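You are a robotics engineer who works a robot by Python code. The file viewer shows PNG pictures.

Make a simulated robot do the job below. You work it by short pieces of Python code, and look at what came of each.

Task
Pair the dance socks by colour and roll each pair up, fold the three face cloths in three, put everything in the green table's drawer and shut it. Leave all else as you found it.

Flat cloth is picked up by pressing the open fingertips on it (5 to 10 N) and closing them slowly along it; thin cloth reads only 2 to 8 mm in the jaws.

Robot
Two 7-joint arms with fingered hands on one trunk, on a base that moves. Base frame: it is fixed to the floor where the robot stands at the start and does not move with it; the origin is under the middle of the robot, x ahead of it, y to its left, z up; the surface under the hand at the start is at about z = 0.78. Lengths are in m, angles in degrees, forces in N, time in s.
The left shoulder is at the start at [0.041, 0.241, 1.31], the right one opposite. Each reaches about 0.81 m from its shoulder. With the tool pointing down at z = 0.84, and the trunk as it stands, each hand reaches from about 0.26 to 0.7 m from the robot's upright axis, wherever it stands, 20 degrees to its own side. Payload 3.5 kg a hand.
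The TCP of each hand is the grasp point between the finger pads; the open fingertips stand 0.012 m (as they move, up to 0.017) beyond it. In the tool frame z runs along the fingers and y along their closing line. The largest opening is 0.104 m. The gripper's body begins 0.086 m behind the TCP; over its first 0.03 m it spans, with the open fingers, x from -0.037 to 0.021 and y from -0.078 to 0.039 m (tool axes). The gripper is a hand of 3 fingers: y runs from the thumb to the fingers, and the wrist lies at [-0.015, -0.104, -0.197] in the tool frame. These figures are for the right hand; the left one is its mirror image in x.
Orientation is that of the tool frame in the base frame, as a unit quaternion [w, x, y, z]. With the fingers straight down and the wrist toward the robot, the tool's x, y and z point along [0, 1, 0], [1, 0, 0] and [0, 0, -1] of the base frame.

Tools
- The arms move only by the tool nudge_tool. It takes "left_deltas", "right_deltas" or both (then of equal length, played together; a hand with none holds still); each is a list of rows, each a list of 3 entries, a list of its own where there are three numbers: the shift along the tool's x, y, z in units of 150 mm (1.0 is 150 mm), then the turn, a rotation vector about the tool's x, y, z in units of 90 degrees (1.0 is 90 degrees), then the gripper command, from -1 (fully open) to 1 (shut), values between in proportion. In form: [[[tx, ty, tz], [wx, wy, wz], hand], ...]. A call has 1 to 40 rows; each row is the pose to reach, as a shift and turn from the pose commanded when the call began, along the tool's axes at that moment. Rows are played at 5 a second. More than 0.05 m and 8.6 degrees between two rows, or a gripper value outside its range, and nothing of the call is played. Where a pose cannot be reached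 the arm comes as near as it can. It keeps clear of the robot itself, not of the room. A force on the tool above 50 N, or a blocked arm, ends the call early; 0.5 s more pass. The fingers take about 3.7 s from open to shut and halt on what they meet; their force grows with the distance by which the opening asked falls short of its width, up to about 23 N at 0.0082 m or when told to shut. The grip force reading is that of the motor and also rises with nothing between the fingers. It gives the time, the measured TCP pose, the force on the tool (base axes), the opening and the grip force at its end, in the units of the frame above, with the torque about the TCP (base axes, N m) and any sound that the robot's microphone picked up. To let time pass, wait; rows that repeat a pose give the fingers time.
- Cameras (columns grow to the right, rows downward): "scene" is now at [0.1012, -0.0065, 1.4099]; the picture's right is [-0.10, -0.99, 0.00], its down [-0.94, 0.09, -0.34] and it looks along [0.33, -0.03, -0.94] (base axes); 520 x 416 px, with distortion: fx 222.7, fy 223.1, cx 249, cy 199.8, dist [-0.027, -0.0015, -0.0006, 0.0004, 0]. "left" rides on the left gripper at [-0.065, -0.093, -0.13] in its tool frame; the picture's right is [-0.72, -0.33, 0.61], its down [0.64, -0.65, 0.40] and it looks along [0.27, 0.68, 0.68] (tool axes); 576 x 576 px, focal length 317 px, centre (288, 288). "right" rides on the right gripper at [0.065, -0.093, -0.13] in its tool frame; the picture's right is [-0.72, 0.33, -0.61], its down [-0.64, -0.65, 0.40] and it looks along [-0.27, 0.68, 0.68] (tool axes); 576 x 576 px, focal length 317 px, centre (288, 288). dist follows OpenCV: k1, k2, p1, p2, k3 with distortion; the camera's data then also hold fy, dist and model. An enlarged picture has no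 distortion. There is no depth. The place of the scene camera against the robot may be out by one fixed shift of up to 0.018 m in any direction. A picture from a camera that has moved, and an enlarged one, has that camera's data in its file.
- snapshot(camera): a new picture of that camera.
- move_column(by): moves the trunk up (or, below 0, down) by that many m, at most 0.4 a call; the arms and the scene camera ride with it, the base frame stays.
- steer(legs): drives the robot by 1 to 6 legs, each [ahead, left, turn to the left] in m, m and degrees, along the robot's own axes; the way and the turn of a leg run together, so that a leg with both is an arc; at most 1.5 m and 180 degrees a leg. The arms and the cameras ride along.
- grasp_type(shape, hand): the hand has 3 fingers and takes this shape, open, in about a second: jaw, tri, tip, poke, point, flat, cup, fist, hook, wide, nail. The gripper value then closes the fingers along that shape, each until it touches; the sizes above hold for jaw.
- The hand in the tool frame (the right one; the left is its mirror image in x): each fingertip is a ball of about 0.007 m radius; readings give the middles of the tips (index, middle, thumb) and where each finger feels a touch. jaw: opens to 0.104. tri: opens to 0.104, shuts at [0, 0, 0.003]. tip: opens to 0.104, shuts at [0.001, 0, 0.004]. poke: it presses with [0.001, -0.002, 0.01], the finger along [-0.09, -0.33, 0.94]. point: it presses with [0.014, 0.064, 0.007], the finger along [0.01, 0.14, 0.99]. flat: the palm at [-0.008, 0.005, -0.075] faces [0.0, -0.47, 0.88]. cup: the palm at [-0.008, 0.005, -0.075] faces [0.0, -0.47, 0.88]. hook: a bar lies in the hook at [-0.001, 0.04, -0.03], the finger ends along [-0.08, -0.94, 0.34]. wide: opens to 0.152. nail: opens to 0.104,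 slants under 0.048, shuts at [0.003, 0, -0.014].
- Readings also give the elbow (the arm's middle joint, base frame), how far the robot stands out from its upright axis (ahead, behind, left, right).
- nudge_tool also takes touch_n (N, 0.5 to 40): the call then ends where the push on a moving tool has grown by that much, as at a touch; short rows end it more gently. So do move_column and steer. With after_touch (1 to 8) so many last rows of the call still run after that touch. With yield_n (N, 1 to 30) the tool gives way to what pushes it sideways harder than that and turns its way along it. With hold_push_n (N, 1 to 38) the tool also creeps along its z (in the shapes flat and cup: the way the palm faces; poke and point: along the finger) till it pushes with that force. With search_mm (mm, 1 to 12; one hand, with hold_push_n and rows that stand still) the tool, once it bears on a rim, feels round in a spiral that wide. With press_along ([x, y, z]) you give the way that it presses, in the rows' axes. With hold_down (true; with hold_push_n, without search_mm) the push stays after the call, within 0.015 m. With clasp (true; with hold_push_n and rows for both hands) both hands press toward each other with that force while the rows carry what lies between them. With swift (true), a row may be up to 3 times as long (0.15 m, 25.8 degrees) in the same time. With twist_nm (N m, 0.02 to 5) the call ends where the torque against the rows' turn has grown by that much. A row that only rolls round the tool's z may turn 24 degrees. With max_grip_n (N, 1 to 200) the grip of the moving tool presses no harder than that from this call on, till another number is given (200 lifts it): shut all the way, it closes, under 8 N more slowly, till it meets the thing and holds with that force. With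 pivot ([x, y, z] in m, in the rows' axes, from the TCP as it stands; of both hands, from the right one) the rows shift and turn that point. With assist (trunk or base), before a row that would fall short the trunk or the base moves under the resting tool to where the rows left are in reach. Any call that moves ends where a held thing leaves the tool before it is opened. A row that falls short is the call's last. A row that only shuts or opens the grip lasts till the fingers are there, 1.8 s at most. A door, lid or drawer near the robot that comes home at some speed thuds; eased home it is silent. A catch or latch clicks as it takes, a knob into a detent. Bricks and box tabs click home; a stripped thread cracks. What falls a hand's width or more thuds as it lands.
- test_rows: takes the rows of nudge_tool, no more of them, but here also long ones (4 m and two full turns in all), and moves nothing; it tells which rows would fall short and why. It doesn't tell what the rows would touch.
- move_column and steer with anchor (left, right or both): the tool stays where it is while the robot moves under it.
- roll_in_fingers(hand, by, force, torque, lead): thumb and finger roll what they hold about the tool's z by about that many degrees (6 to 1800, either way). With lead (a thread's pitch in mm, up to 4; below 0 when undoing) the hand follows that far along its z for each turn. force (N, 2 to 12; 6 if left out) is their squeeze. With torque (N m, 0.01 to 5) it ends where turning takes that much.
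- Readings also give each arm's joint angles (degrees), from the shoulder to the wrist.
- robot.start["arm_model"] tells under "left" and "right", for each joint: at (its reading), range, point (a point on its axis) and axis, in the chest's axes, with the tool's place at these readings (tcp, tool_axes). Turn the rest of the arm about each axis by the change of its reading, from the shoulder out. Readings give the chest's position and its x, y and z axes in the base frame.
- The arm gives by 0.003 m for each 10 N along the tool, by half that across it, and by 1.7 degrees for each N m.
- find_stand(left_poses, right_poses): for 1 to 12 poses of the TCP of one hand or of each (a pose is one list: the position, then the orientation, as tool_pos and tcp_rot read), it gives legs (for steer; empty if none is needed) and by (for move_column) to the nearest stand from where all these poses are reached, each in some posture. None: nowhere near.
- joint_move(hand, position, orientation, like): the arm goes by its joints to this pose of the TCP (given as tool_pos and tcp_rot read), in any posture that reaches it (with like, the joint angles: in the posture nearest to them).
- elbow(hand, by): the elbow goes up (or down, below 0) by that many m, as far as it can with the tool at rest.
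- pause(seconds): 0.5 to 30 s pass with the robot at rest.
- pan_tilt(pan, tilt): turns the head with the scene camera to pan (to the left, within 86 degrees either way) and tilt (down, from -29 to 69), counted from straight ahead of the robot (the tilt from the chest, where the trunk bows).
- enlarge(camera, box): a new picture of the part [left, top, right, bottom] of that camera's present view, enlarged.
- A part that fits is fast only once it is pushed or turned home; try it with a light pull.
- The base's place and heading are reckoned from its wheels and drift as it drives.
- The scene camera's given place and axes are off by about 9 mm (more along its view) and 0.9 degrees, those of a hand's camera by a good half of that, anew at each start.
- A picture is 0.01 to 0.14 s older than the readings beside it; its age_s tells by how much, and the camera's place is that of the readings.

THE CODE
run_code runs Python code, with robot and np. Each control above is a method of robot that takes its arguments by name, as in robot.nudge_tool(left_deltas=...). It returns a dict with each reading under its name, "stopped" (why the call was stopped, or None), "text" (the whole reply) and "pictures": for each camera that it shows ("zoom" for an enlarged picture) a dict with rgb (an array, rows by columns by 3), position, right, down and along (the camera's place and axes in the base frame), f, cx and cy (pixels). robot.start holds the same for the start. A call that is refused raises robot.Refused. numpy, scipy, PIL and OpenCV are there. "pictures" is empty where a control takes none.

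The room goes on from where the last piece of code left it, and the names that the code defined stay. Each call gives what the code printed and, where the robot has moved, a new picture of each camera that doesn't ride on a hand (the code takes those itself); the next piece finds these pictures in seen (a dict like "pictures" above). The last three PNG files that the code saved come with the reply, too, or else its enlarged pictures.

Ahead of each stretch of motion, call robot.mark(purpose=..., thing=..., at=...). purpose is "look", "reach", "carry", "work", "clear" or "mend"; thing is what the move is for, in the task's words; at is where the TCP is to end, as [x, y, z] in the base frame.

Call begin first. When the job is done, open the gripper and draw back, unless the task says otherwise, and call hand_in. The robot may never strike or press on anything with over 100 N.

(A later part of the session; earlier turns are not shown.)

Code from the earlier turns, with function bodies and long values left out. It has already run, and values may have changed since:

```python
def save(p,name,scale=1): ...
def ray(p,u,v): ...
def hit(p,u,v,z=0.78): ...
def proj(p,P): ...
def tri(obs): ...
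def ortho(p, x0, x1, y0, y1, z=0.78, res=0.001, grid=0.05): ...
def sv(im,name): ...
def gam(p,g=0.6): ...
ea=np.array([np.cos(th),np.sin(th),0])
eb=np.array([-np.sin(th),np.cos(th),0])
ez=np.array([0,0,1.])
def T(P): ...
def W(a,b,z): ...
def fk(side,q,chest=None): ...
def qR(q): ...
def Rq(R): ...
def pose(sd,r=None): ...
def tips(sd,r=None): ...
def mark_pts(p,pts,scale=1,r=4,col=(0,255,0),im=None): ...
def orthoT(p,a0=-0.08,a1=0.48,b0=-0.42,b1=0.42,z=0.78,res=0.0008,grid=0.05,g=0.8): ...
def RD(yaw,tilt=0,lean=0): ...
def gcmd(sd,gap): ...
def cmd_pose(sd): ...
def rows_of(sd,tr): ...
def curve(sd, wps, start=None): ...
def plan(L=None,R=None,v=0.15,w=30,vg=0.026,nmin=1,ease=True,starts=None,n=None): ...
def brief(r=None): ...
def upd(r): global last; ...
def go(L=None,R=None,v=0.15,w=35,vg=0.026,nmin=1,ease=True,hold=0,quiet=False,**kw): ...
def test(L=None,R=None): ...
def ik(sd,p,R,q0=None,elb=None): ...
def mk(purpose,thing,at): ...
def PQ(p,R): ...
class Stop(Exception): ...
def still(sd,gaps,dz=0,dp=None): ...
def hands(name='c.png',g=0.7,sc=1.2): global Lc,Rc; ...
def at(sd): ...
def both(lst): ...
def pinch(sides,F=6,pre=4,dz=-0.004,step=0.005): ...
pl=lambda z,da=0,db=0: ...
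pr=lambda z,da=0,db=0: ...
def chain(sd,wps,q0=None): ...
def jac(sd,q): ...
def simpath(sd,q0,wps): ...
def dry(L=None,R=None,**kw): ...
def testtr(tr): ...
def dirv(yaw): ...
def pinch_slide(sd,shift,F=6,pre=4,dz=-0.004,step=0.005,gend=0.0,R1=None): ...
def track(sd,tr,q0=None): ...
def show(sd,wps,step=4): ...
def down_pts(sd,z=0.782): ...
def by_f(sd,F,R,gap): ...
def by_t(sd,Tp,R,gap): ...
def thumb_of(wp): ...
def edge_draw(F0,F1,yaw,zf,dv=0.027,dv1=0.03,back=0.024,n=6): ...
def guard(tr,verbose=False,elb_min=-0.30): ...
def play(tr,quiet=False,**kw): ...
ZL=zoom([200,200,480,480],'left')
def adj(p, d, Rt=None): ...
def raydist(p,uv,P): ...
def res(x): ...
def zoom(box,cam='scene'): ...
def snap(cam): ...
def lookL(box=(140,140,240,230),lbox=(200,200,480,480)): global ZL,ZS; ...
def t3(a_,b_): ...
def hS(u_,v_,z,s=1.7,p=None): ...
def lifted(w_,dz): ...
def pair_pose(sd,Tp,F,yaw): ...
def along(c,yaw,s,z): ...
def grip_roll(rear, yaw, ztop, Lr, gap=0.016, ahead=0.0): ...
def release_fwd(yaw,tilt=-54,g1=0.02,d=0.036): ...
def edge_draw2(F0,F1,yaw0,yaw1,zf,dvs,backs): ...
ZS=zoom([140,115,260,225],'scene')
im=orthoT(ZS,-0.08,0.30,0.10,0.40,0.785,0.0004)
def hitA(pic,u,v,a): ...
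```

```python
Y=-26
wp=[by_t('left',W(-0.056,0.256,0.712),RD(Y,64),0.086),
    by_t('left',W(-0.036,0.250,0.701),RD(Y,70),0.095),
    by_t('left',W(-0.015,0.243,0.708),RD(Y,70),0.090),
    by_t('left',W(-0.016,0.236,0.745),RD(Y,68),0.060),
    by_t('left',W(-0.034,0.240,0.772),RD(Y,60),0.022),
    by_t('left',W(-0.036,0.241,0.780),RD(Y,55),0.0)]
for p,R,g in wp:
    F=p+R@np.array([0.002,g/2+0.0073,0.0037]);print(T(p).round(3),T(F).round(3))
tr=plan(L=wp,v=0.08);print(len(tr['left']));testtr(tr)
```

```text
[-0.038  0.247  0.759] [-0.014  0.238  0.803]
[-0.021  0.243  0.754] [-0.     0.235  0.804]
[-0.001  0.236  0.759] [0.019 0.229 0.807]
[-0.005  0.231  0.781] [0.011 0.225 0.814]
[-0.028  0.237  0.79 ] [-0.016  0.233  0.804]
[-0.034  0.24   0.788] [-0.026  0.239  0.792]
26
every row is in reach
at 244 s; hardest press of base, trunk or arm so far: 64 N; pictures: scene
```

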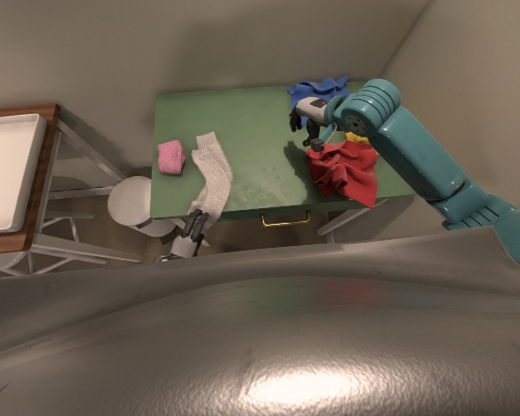

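```python
mk('reach','white socks, toe of the upper one',wp[-1][0])
go(L=wp,v=0.08,hold=2)
lookL((140,150,240,230),(140,140,460,460))
print([T(t).round(4) for t in tips('left')])
```

```text
t 250.1 stopped: None
  l T [-0.033   0.2403  0.788 ] yaw -26 zt [ 0.74 -0.36 -0.57] F [3.0, 2.0, -0.5] gap 0.0 gf 14.3 elb [-0.22  0.55  1.01] q [10, 42, -95, 95, -105, -73, 131]
  r T [ 0.1592 -0.0402  0.8753] yaw 20 zt [ 0.    0.01 -1.  ] F [0.4, 0.5, 0.0] gap 0.0351 gf 0.0 elb [-0.14 -0.27  1.01] q [22, 35, -34, 118, 25, -73, 25]
   > left_mean force: [2.99, 1.93, -0.53]
   > right_mean force: [0.43, 0.41, -0.11]
   > left joints allow a turn about the tool's z of: [90.0, -70.0]
   > hardest press of base, trunk or arm so far: 64 N
   > stops so far: 1
[array([-0.0307,  0.2338,  0.7883]), array([-0.0235,  0.2481,  0.7878]), array([-0.0342,  0.2422,  0.7773])]
at 250 s; hardest press of base, trunk or arm so far: 64 N; pictures: scene, c.png, a.png
```

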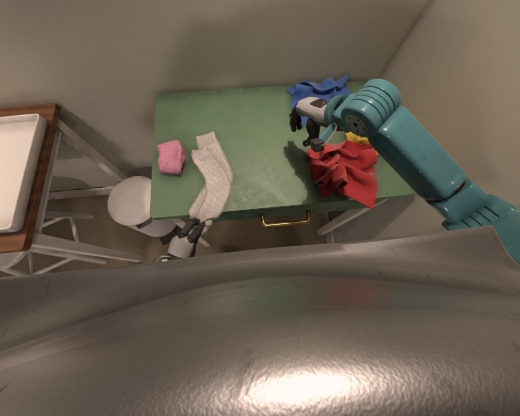

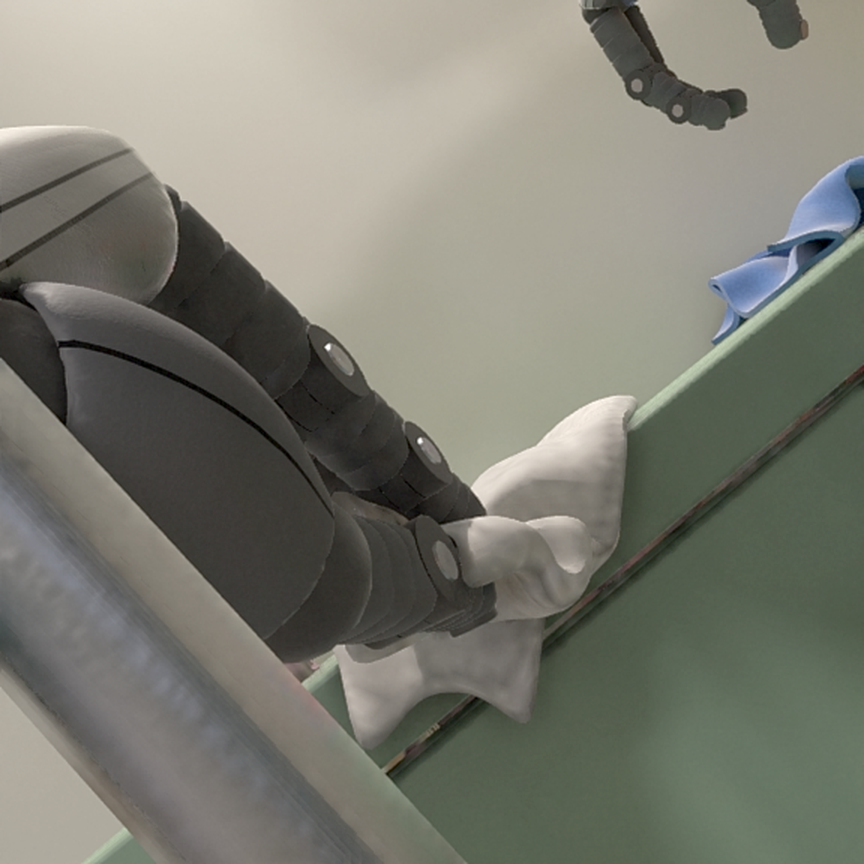

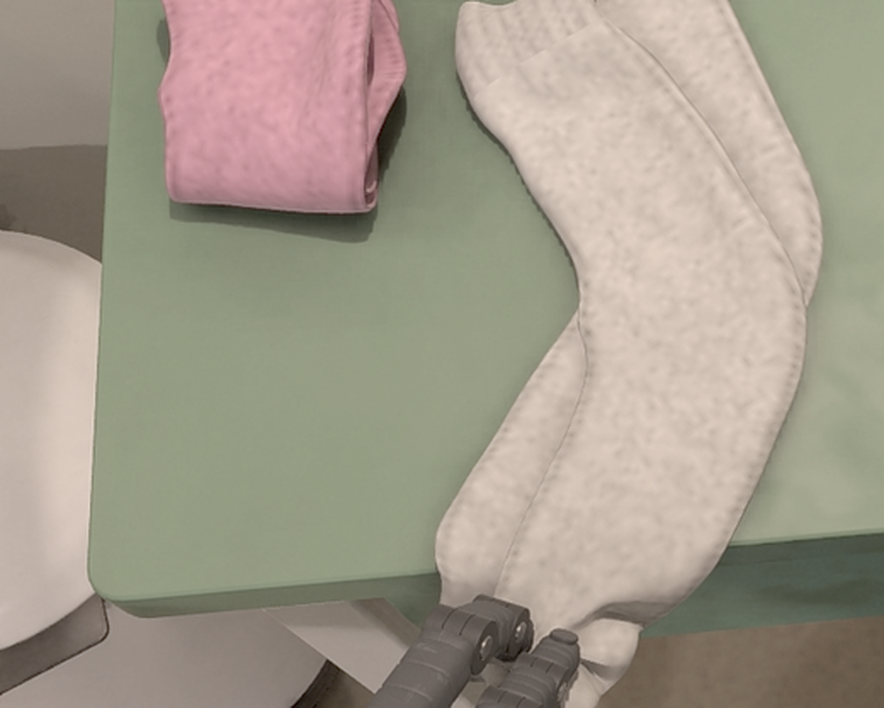

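```python
for px in [(370,748),(527,720),(445,695)]:
    print(px,[hitA(ZL,px[0]/1.5,px[1]/1.5,a).round(3) for a in (-0.01,-0.025)])
wp=[by_t('left',W(-0.036,0.252,0.778),RD(-26,50),0.012),
    by_t('left',W(-0.060,0.262,0.768),RD(-25,42),0.024),
    by_t('left',W(-0.085,0.272,0.785),RD(-22,34),0.028),
    by_t('left',W(-0.055,0.268,0.835),RD(-18,28),0.028),
    by_t('left',W(0.10,0.255,0.845),RD(-8,22),0.028),
    by_t('left',W(0.172,0.255,0.812),RD(-5,22),0.028)]
tr=plan(L=wp,v=0.14);print(len(tr['left']));testtr(tr)
mk('reach','white socks, cuff of the upper one',wp[-1][0])
play(tr)
lookL((140,115,260,225),(160,160,480,480))
```

```text
(370, 748) [array([-0.01 ,  0.275,  0.761]), array([-0.025,  0.274,  0.763])]
(527, 720) [array([-0.01 ,  0.246,  0.745]), array([-0.025,  0.246,  0.748])]
(445, 695) [array([-0.01 ,  0.256,  0.759]), array([-0.025,  0.256,  0.761])]
18
every row is in reach
t 254.2 stopped: None
  l T [0.1921 0.2536 0.8236] yaw -5 zt [ 0.37 -0.04 -0.93] F [0.5, 1.2, 0.8] gap 0.0269 gf 0.1 elb [-0.11  0.53  1.02] q [34, 36, -72, 106, -20, -61, 81]
  r T [ 0.1593 -0.0402  0.8754] yaw 20 zt [ 0.    0.01 -1.  ] F [0.3, 0.2, -0.2] gap 0.0351 gf 0.0 elb [-0.14 -0.27  1.01] q [22, 35, -34, 118, 25, -73, 25]
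   > left joints allow a turn about the tool's z of: [330.0, -130.0]
   > hardest press of base, trunk or arm so far: 64 N
   > stops so far: 1
at 254 s; hardest press of base, trunk or arm so far: 64 N; pictures: scene, c.png, a.png
```

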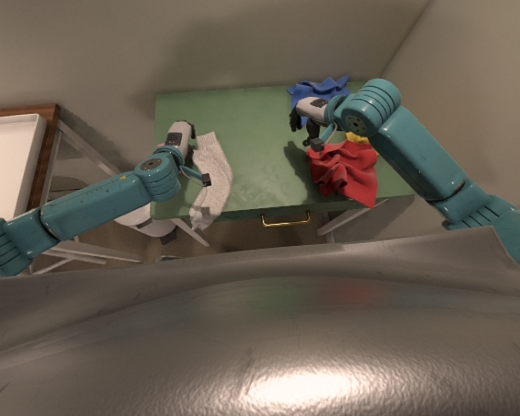

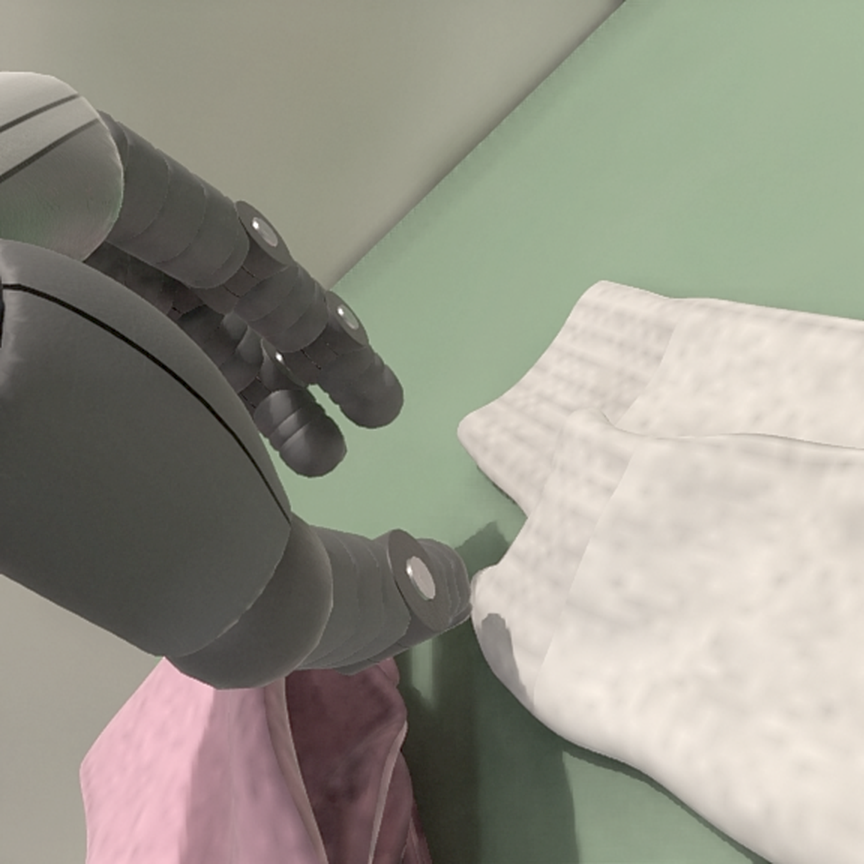

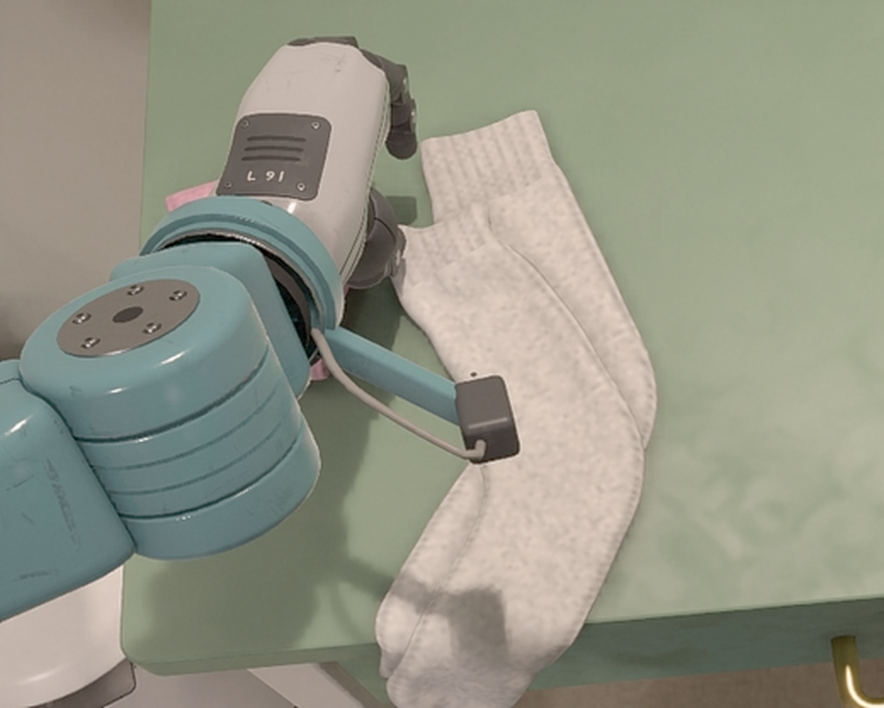

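```python
mk('work','white socks, even up the pair',W(0.23,0.25,0.80))
go(L=[by_t('left',W(0.175,0.2525,0.786),RD(-5,22),0.028)],v=0.025,touch_n=3.5,ease=False)
t0=T(tips('left')[2]);print(t0)
p0=pose('left')[0]
go(L=[(p0+ea*0.038-eb*0.003-ez*0.0004,None,None)],v=0.04)
print(T(tips('left')[2]))
lookL((140,115,260,225),(160,160,480,480))
```

```text
t 256.1 stopped: stopped in row 6 (left hand): the force on the tool changed by as much as was asked; the commanded pose now lies on the row's line, as far along as the tool got
  l T [0.1936 0.2515 0.8013] yaw -5 zt [ 0.38 -0.03 -0.93] F [0.6, 0.8, 2.1] gap 0.0273 gf 0.1 elb [-0.11  0.52  1.02] q [34, 34, -73, 101, -23, -59, 84]
  r T [ 0.1591 -0.0402  0.8753] yaw 20 zt [ 0.    0.01 -1.  ] F [0.6, 0.3, -0.3] gap 0.0351 gf 0.1 elb [-0.14 -0.27  1.01] q [22, 35, -34, 118, 25, -73, 25]
   > left joints allow a turn about the tool's z of: [330.0, -120.0]
   > hardest press of base, trunk or arm so far: 64 N
   > stops so far: 1
   > stopped in row 6 (left hand): the force on the tool changed by as much as was asked; the commanded pose now lies on the row's line, as far along as the tool got
[0.17523097 0.25237334 0.79038587]
t 257.7 stopped: None
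  l T [0.2315 0.2487 0.8016] yaw -5 zt [ 0.37 -0.03 -0.93] F [-1.0, 1.6, 3.7] gap 0.0269 gf 0.0 elb [-0.09  0.5   1.02] q [37, 30, -72, 94, -19, -54, 82]
  r T [ 0.159  -0.0402  0.8754] yaw 20 zt [ 0.    0.01 -1.  ] F [0.4, 0.3, -0.2] gap 0.0351 gf 0.2 elb [-0.14 -0.27  1.01] q [22, 35, -34, 118, 25, -73, 25]
   > left joints allow a turn about the tool's z of: [330.0, -160.0]
   > hardest press of base, trunk or arm so far: 64 N
   > stops so far: 1
[0.21207246 0.2503507  0.79075929]
at 258 s; hardest press of base, trunk or arm so far: 64 N; pictures: scene, c.png, a.png
```

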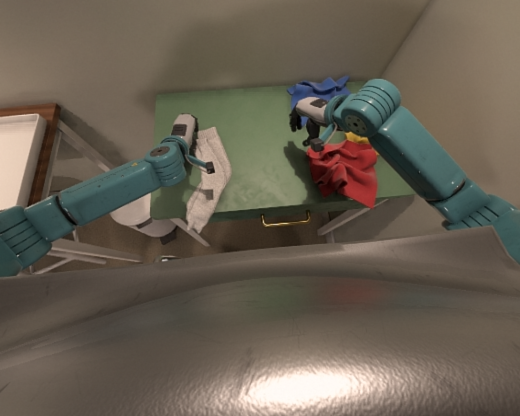

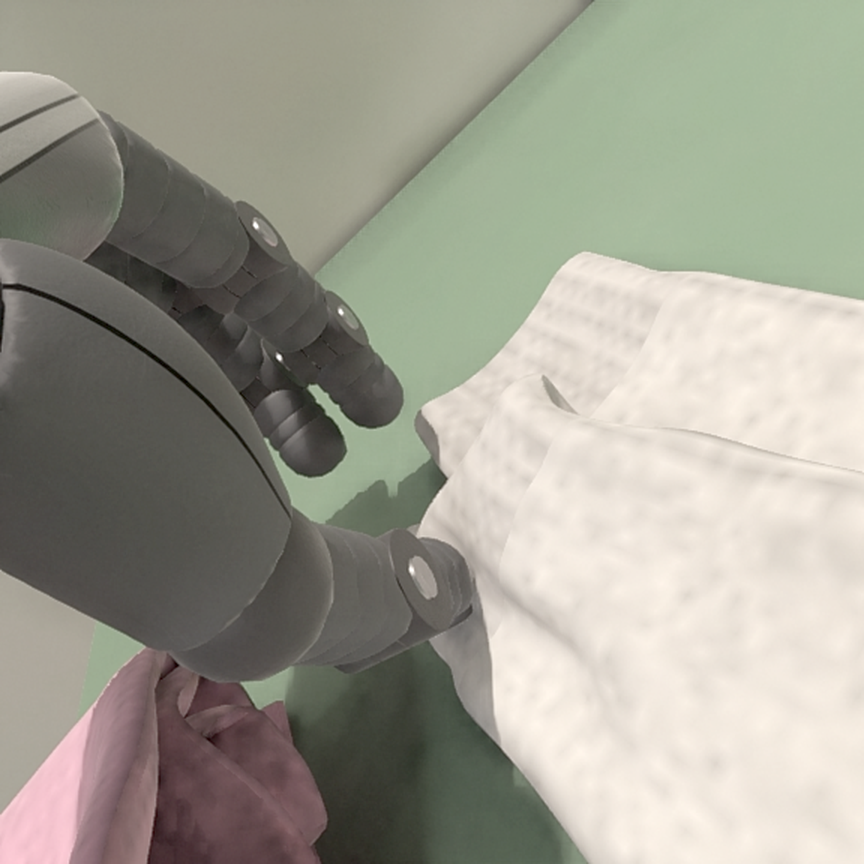

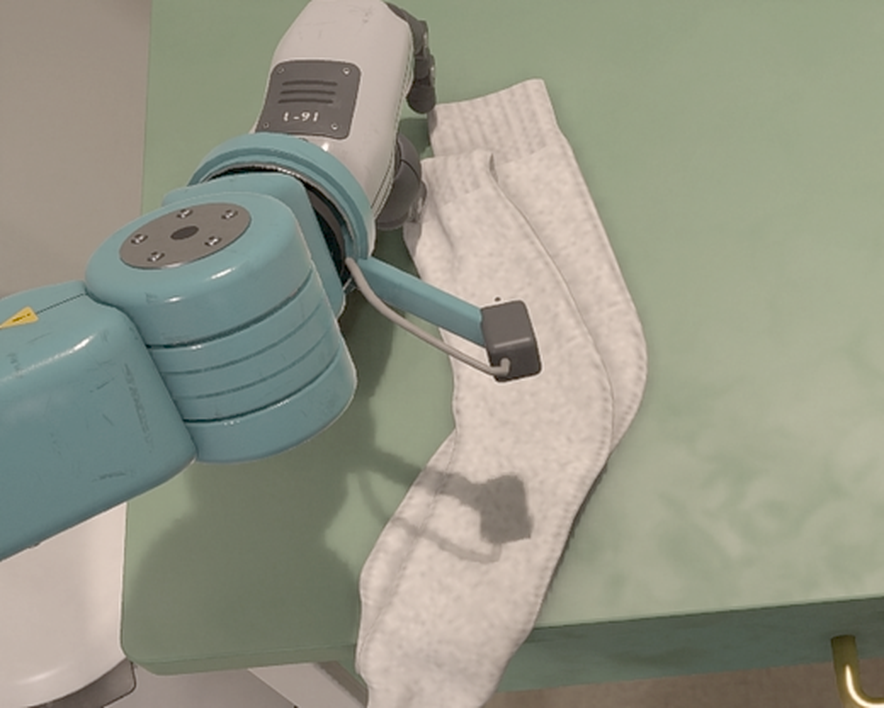

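```python
ZS=zoom([165,190,225,238]);save(gam(ZS,0.6),'a.png',1.7)
Z2=zoom([140,110,270,240]);sv(orthoT(Z2,-0.08,0.30,0.10,0.40,0.785,0.0004),'b.png')
```

```text
at 258 s; hardest press of base, trunk or arm so far: 64 N; pictures: a.png, b.png
```

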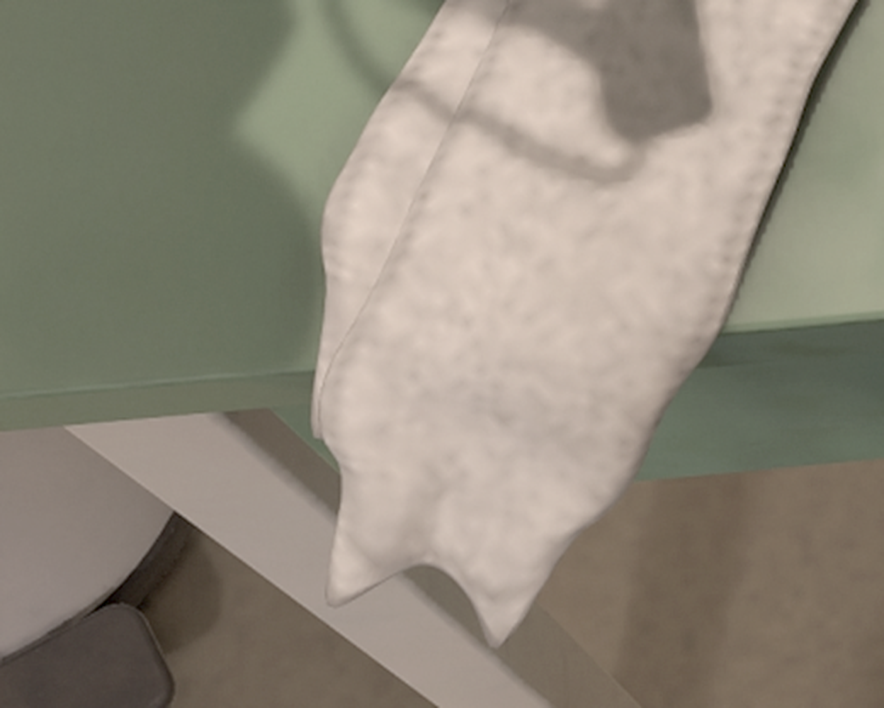

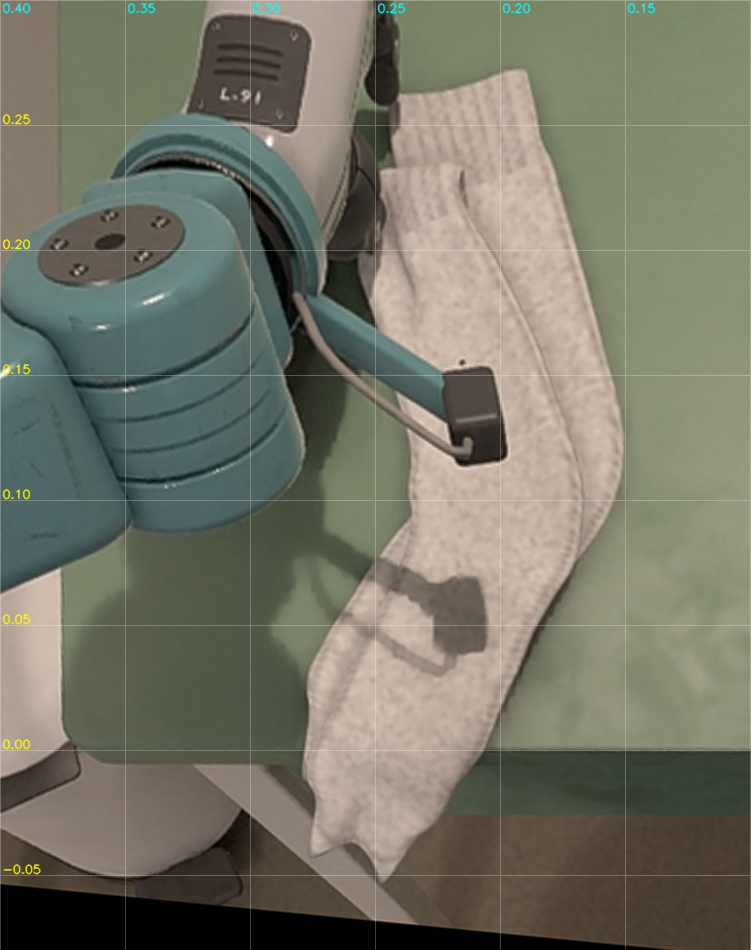

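```python
wr=[by_t('right',W(0.19,0.10,0.845),RD(55,22),0.012),by_t('right',W(0.213,0.186,0.803),RD(68,28),0.004)]
tr=dry(None,wr,v=0.14);
tr=plan(R=wr,v=0.14);testtr(tr)
```

```text
right n 12 elbow b -0.27..-0.15 zmin 1.01 wrist amax 0.16 bmin -0.09 zmin 0.94 cam zmin 0.881 err 0.000 qmin [ 22  12 -59  64  26 -71 -66] qmax [ 40  35 -35 117  93 -26  23]
every row is in reach
at 258 s; hardest press of base, trunk or arm so far: 64 N; pictures: scene
```

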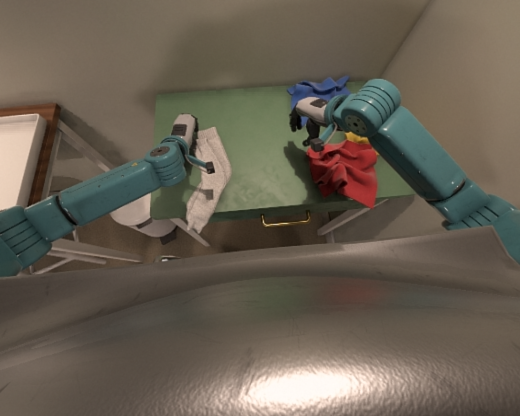

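```python
mk('reach','white socks, hold the lower one',wr[-1][0])
play(tr,quiet=True)
go(R=[by_t('right',W(0.213,0.187,0.785),RD(68,28),0.004)],v=0.025,touch_n=3.5,ease=False,quiet=True)
print(T(tips('right')[2]),T(tips('right')[0]),T(tips('right')[1]))
p1=pose('right')[0]
mk('work','white socks, even up the pair',W(0.257,0.25,0.80))
p0=pose('left')[0]
go(L=[(p0+ea*0.027-eb*0.000+ez*0.0002,None,None)],R=[(p1-ez*0.0006,None,None)],v=0.04)
print(T(tips('left')[2]))
ZS=zoom([165,190,225,238]);save(gam(ZS,0.6),'a.png',1.7)
Z2=zoom([140,110,270,240]);sv(orthoT(Z2,-0.08,0.30,0.10,0.40,0.785,0.0004),'b.png')
ZL=zoom((160,160,480,480),'left');save(gam(ZL,0.8),'c.png',1.3)
```

```text
[0.2150062  0.18851989 0.79015308] [0.21427668 0.20517394 0.79859112] [0.23031284 0.19921719 0.79834847]
t 263.8 stopped: None
  l T [0.2587 0.2484 0.802 ] yaw -5 zt [ 0.37 -0.03 -0.93] F [-0.1, 1.0, 1.7] gap 0.0281 gf 0.0 elb [-0.07  0.49  1.02] q [40, 28, -71, 88, -17, -51, 80]
  r T [0.2167 0.1942 0.7976] yaw 68 zt [ 0.18  0.44 -0.88] F [-0.3, 0.9, 1.8] gap 0.0038 gf 0.1 elb [-0.05 -0.14  1.01] q [39, 10, -55, 61, 96, -29, -72]
   > left joints allow a turn about the tool's z of: [340.0, -150.0]
   > right joints allow a turn about the tool's z of: [10.0, -40.0]
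   > hardest press of base, trunk or arm so far: 64 N
   > stops so far: 1
[0.23920827 0.24995868 0.79131732]
at 264 s; hardest press of base, trunk or arm so far: 64 N; pictures: scene, a.png, b.png, c.png
```

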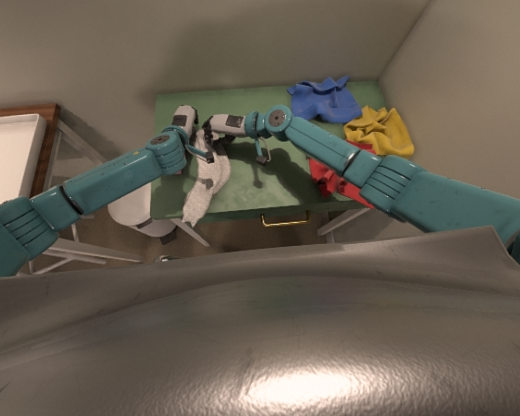

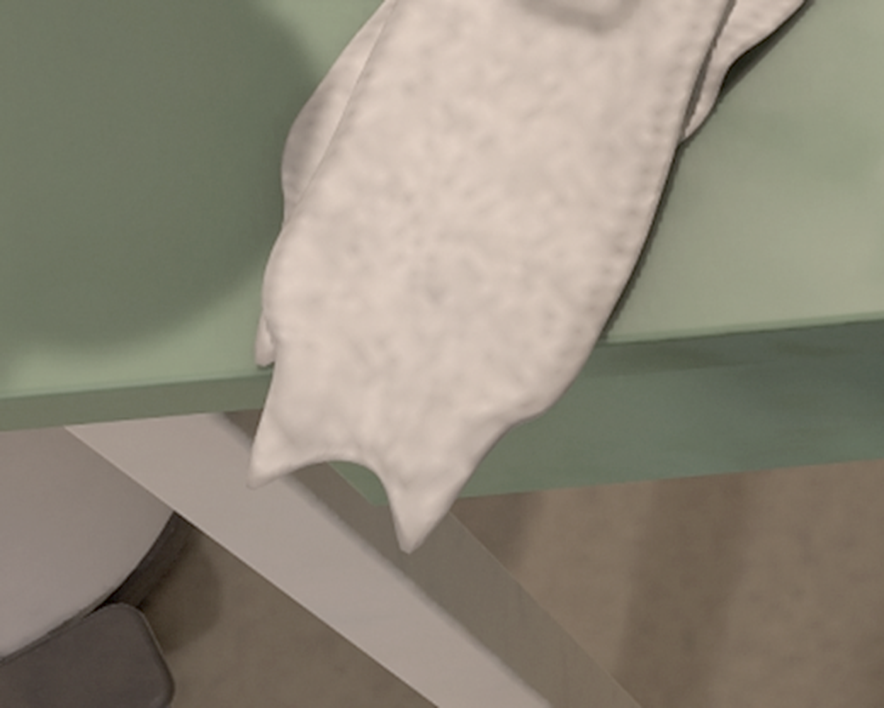

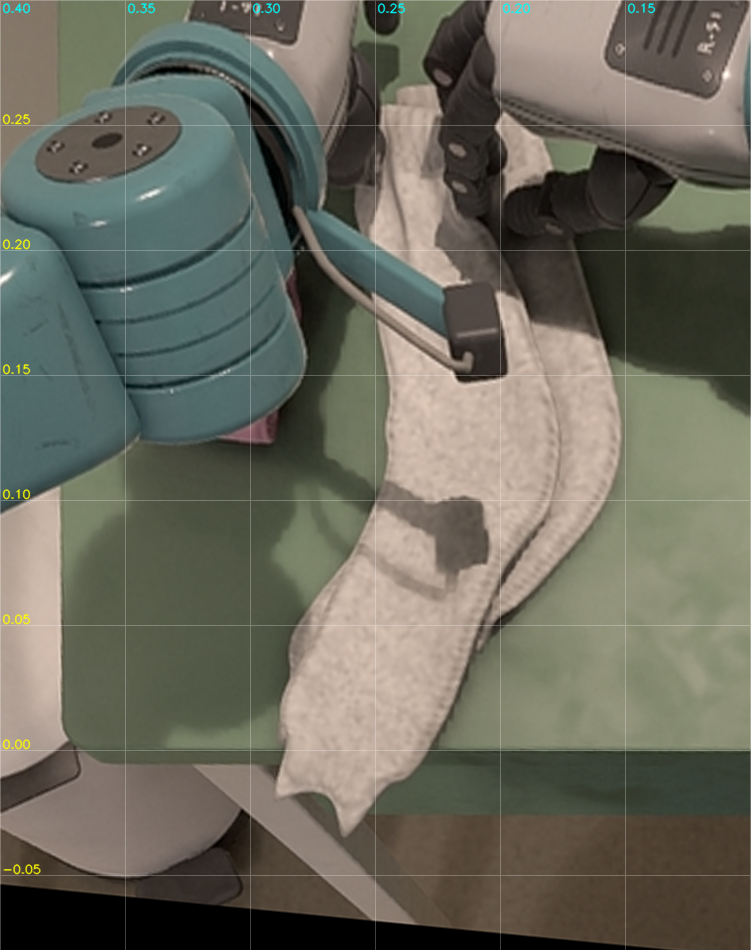

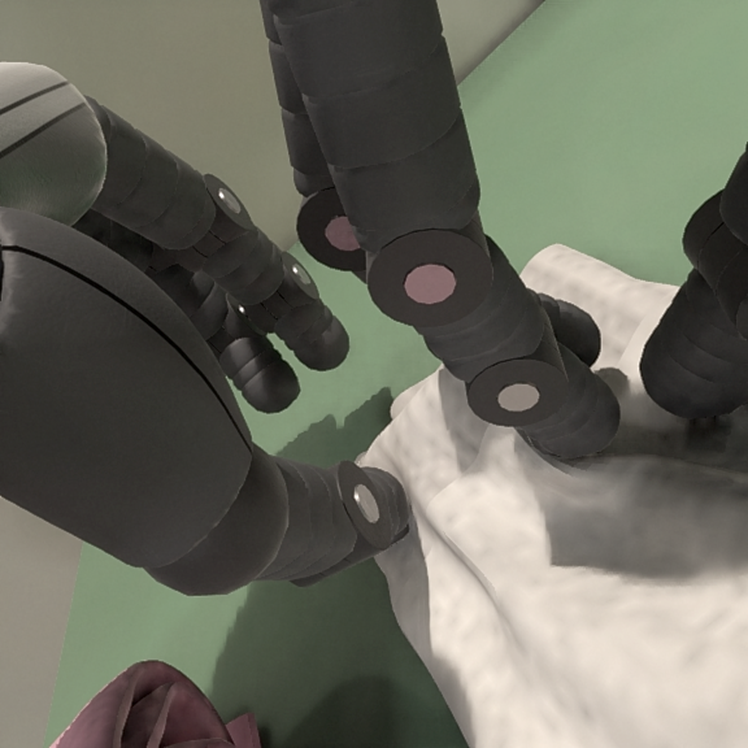

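```python
Y=-20
dw=edge_draw2((0.027,0.256),(0.005,0.264),Y,Y,0.7897,[0.006,0.014,0.022,0.028,0.030],[0.020,0.021,0.022,0.022,0.021])
for p,R,g in dw:
    th_=p+R@np.array([0,-g/2-0.008,0.0027]);print(T(p).round(3),round(g,3),T(th_).round(3),np.degrees(np.arccos(-R[2,2])).round())
p0=pose('left')[0]
wl=[(p0+ez*0.03-ea*0.01,None,0.028),(W(0.10,0.255,0.845),RD(-14,14),0.03),lifted(dw[0],0.012)]
tr=plan(L=wl,v=0.15);testtr(tr)
mk('reach','white socks, toes',dw[0][0])
play(tr,quiet=True)
fin=[by_f('left',W(0.000,0.266,0.7897),RD(Y,50),0.012),by_f('left',W(-0.005,0.268,0.790),RD(Y,50),0.0)]
wl=[dw[0]]+dw[1:]+fin
p1=pose('right')[0]
wr=[(p1,None,None)]*5+[(p1+ez*0.015-eb*0.008,None,None),(p1+ez*0.05-eb*0.04,None,None)]
tr=plan(L=wl,R=wr,v=0.06);print(len(tr['left']));testtr(tr)
```

```text
[0.005 0.262 0.79 ] 0.03 [-0.016  0.269  0.785] 8.0
[0.001 0.263 0.786] 0.027 [-0.017  0.27   0.777] 19.0
[-0.003  0.265  0.782] 0.026 [-0.018  0.27   0.769] 32.0
[-0.006  0.266  0.779] 0.025 [-0.018  0.27   0.762] 44.0
[-0.009  0.267  0.777] 0.022 [-0.017  0.27   0.76 ] 53.0
every row is in reach
16
every row is in reach
at 266 s; hardest press of base, trunk or arm so far: 64 N; pictures: scene
```

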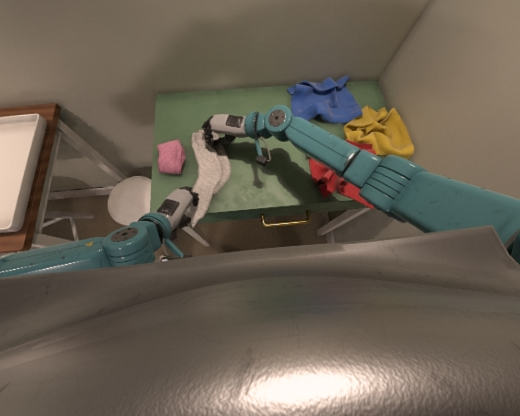

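```python
lookL((150,170,240,240),(160,160,480,480))
u=dirv(Y)
def FT(F,h,d,yaw,sd='left'):
    # fingers at F, thumb h behind and d below
    return by_f(sd,F,RD(yaw,np.degrees(np.arctan2(d,h))),np.hypot(h,d)-0.0153)
wl=[FT(W(0.026,0.256,0.799),0.072,0.004,Y),
    FT(W(0.027,0.256,0.7897),0.068,0.036,Y),
    FT(W(0.022,0.258,0.7897),0.045,0.046,Y),
    FT(W(0.007,0.263,0.7897),0.026,0.034,Y),
    by_f('left',W(0.000,0.266,0.7897),RD(Y,50),0.010),by_f('left',W(-0.005,0.268,0.790),RD(Y,50),0.0)]
for p,R,g in wl:
    th_=p+R@np.array([0,-g/2-0.008,0.0027]);print(T(p).round(3),round(g,3),T(th_).round(3),np.degrees(np.arccos(-R[2,2])).round())
wr=[(p1,None,None)]*4+[(p1+ez*0.015-eb*0.008,None,None),(p1+ez*0.05-eb*0.04,None,None)]
tr=plan(L=wl,R=wr,v=0.06);print(len(tr['left']));testtr(tr)
```

```text
[-0.008  0.266  0.801] 0.057 [-0.042  0.279  0.796] 3.0
[-0.007  0.266  0.775] 0.062 [-0.038  0.278  0.755] 28.0
[-0.002  0.265  0.77 ] 0.049 [-0.022  0.272  0.744] 46.0
[-0.008  0.266  0.775] 0.028 [-0.019  0.27   0.756] 53.0
[-0.011  0.268  0.783] 0.01 [-0.017  0.27   0.771] 50.0
[-0.013  0.269  0.787] 0.0 [-0.016  0.27   0.779] 50.0
25
every row is in reach
at 266 s; hardest press of base, trunk or arm so far: 64 N; pictures: scene, c.png, a.png
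```

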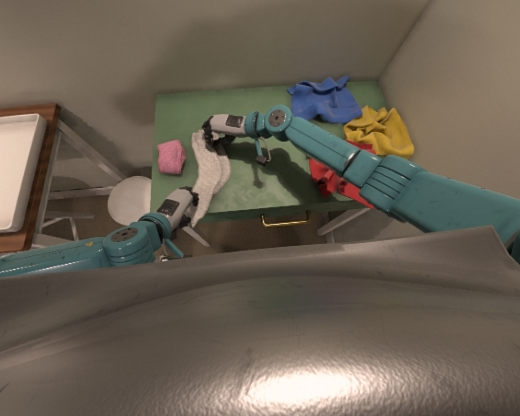

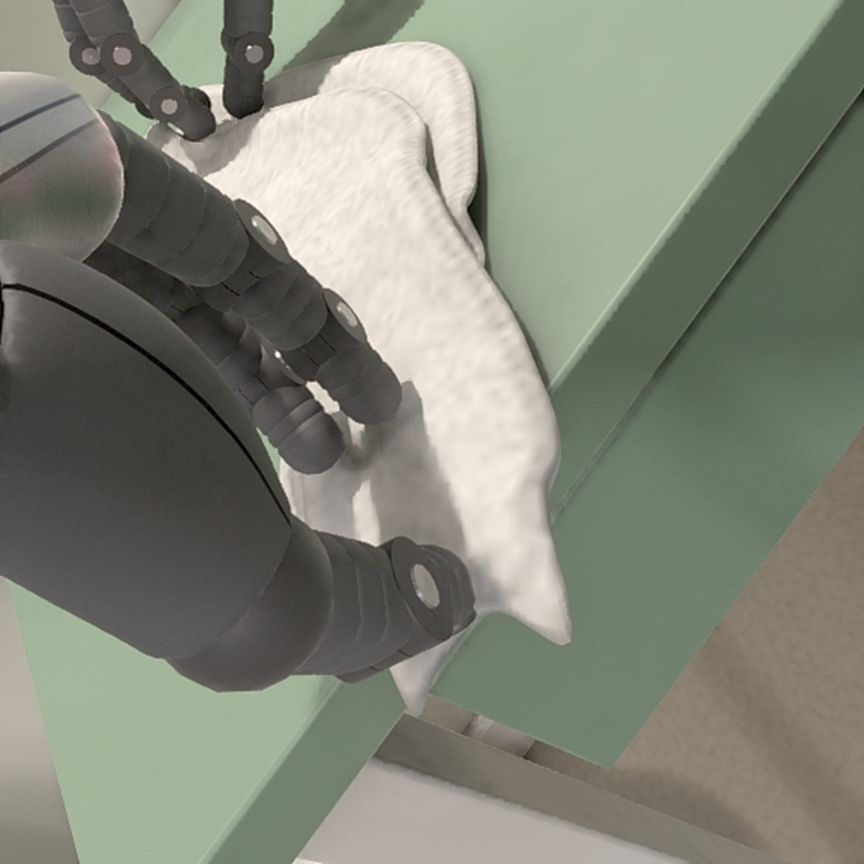

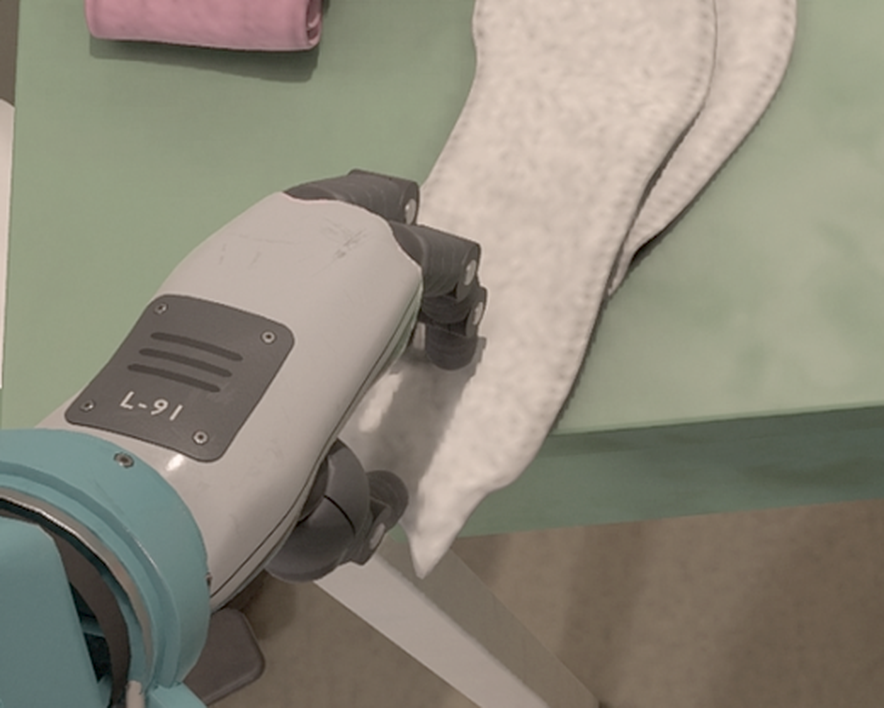

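```python
mk('reach','white socks, toes',wl[-1][0])
tr['left']+= [tr['left'][-1]]*2;tr['right']+=[tr['right'][-1]]*2
play(tr)
lookL((140,130,250,240),(160,160,480,480))
print([T(t).round(4) for t in tips('left')])
```

```text
t 272.0 stopped: None
  l T [-0.012   0.2683  0.7871] yaw -20 zt [ 0.72 -0.27 -0.64] F [2.0, 1.4, -0.2] gap 0.0059 gf 13.6 elb [-0.23  0.57  1.02] q [6, 46, -86, 100, -99, -68, 127]
  r T [0.217  0.1532 0.8469] yaw 68 zt [ 0.18  0.43 -0.88] F [-0.2, 0.5, -1.2] gap 0.0034 gf 0.0 elb [-0.05 -0.2   1.02] q [41, 21, -56, 76, 90, -31, -57]
   > left_mean force: [1.93, 1.58, -0.51]
   > right_mean force: [-0.32, 0.65, -0.86]
   > left joints allow a turn about the tool's z of: [80.0, -180.0]
   > right joints allow a turn about the tool's z of: [0.0, -80.0]
   > hardest press of base, trunk or arm so far: 64 N
   > stops so far: 1
[array([-0.0073,  0.2594,  0.7915]), array([-0.0022,  0.2747,  0.7899]), array([-0.016 ,  0.2688,  0.7804])]
at 272 s; hardest press of base, trunk or arm so far: 64 N; pictures: scene, c.png, a.png
```

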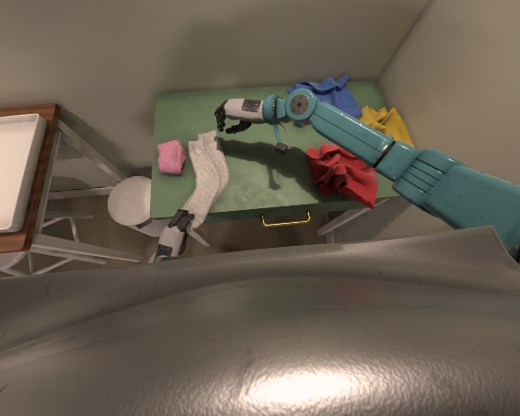

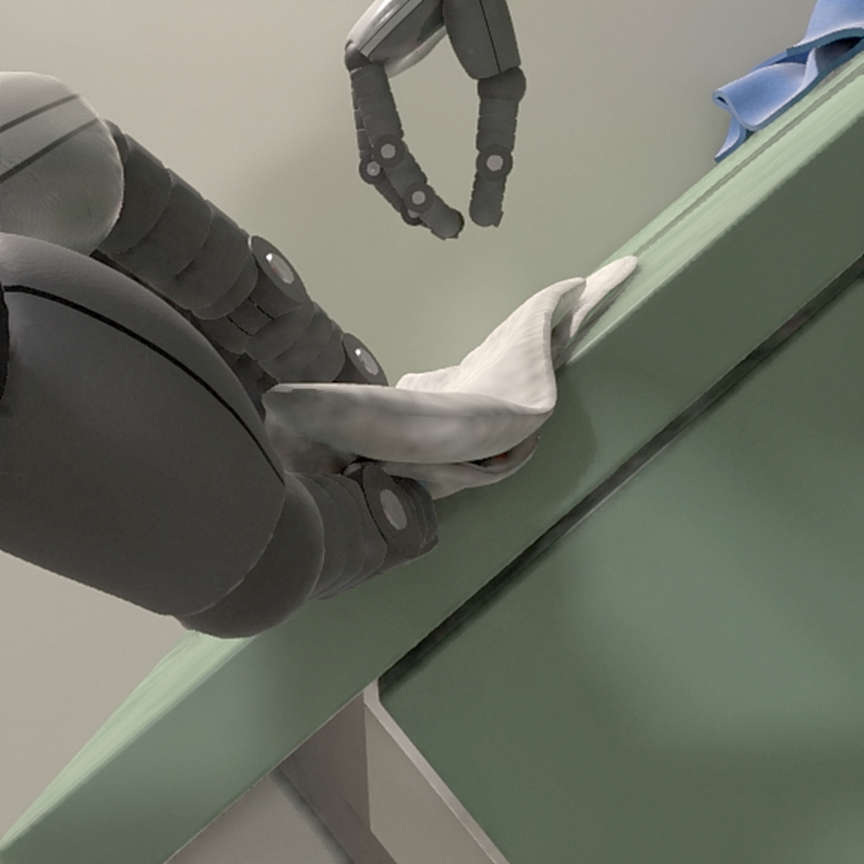

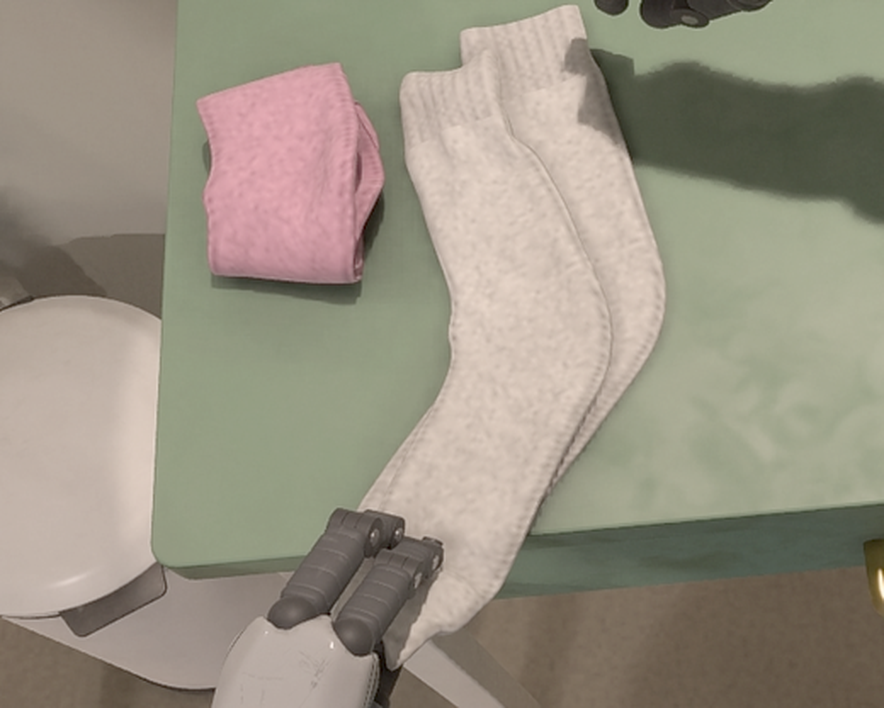

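```python
Y=-27;E=T(pose('left')[0])[:2]
wl=[(along(E,Y,0.003,0.803),RD(-23,22),0.0),(along(E,Y,0.014,0.814),RD(-25,-8),0.0),(along(E,Y,0.030,0.814),RD(Y,-32),0.0)]
tr=plan(L=wl,v=0.08,w=38);testtr(tr)
mk('work','white socks, roll up',wl[-1][0])
play(tr)
lookL((140,130,250,240),(160,160,480,480))
print([T(t).round(4) for t in tips('left')])
```

```text
every row is in reach
t 274.8 stopped: None
  l T [0.0147 0.2549 0.8141] yaw -27 zt [-0.48  0.24 -0.84] F [-0.2, 0.0, 2.7] gap 0.0046 gf 13.9 elb [-0.06  0.52  1.06] q [47, 35, -78, 114, 45, -87, 48]
  r T [0.2165 0.1537 0.8463] yaw 68 zt [ 0.18  0.44 -0.88] F [-0.1, 0.5, -0.9] gap 0.0034 gf 0.0 elb [-0.05 -0.2   1.02] q [41, 21, -56, 76, 90, -31, -57]
   > left joints allow a turn about the tool's z of: [150.0, -140.0]
   > hardest press of base, trunk or arm so far: 64 N
   > stops so far: 1
[array([0.0161, 0.2474, 0.8085]), array([0.0226, 0.2641, 0.8091]), array([0.0079, 0.2575, 0.8166])]
at 275 s; hardest press of base, trunk or arm so far: 64 N; pictures: scene, c.png, a.png
```

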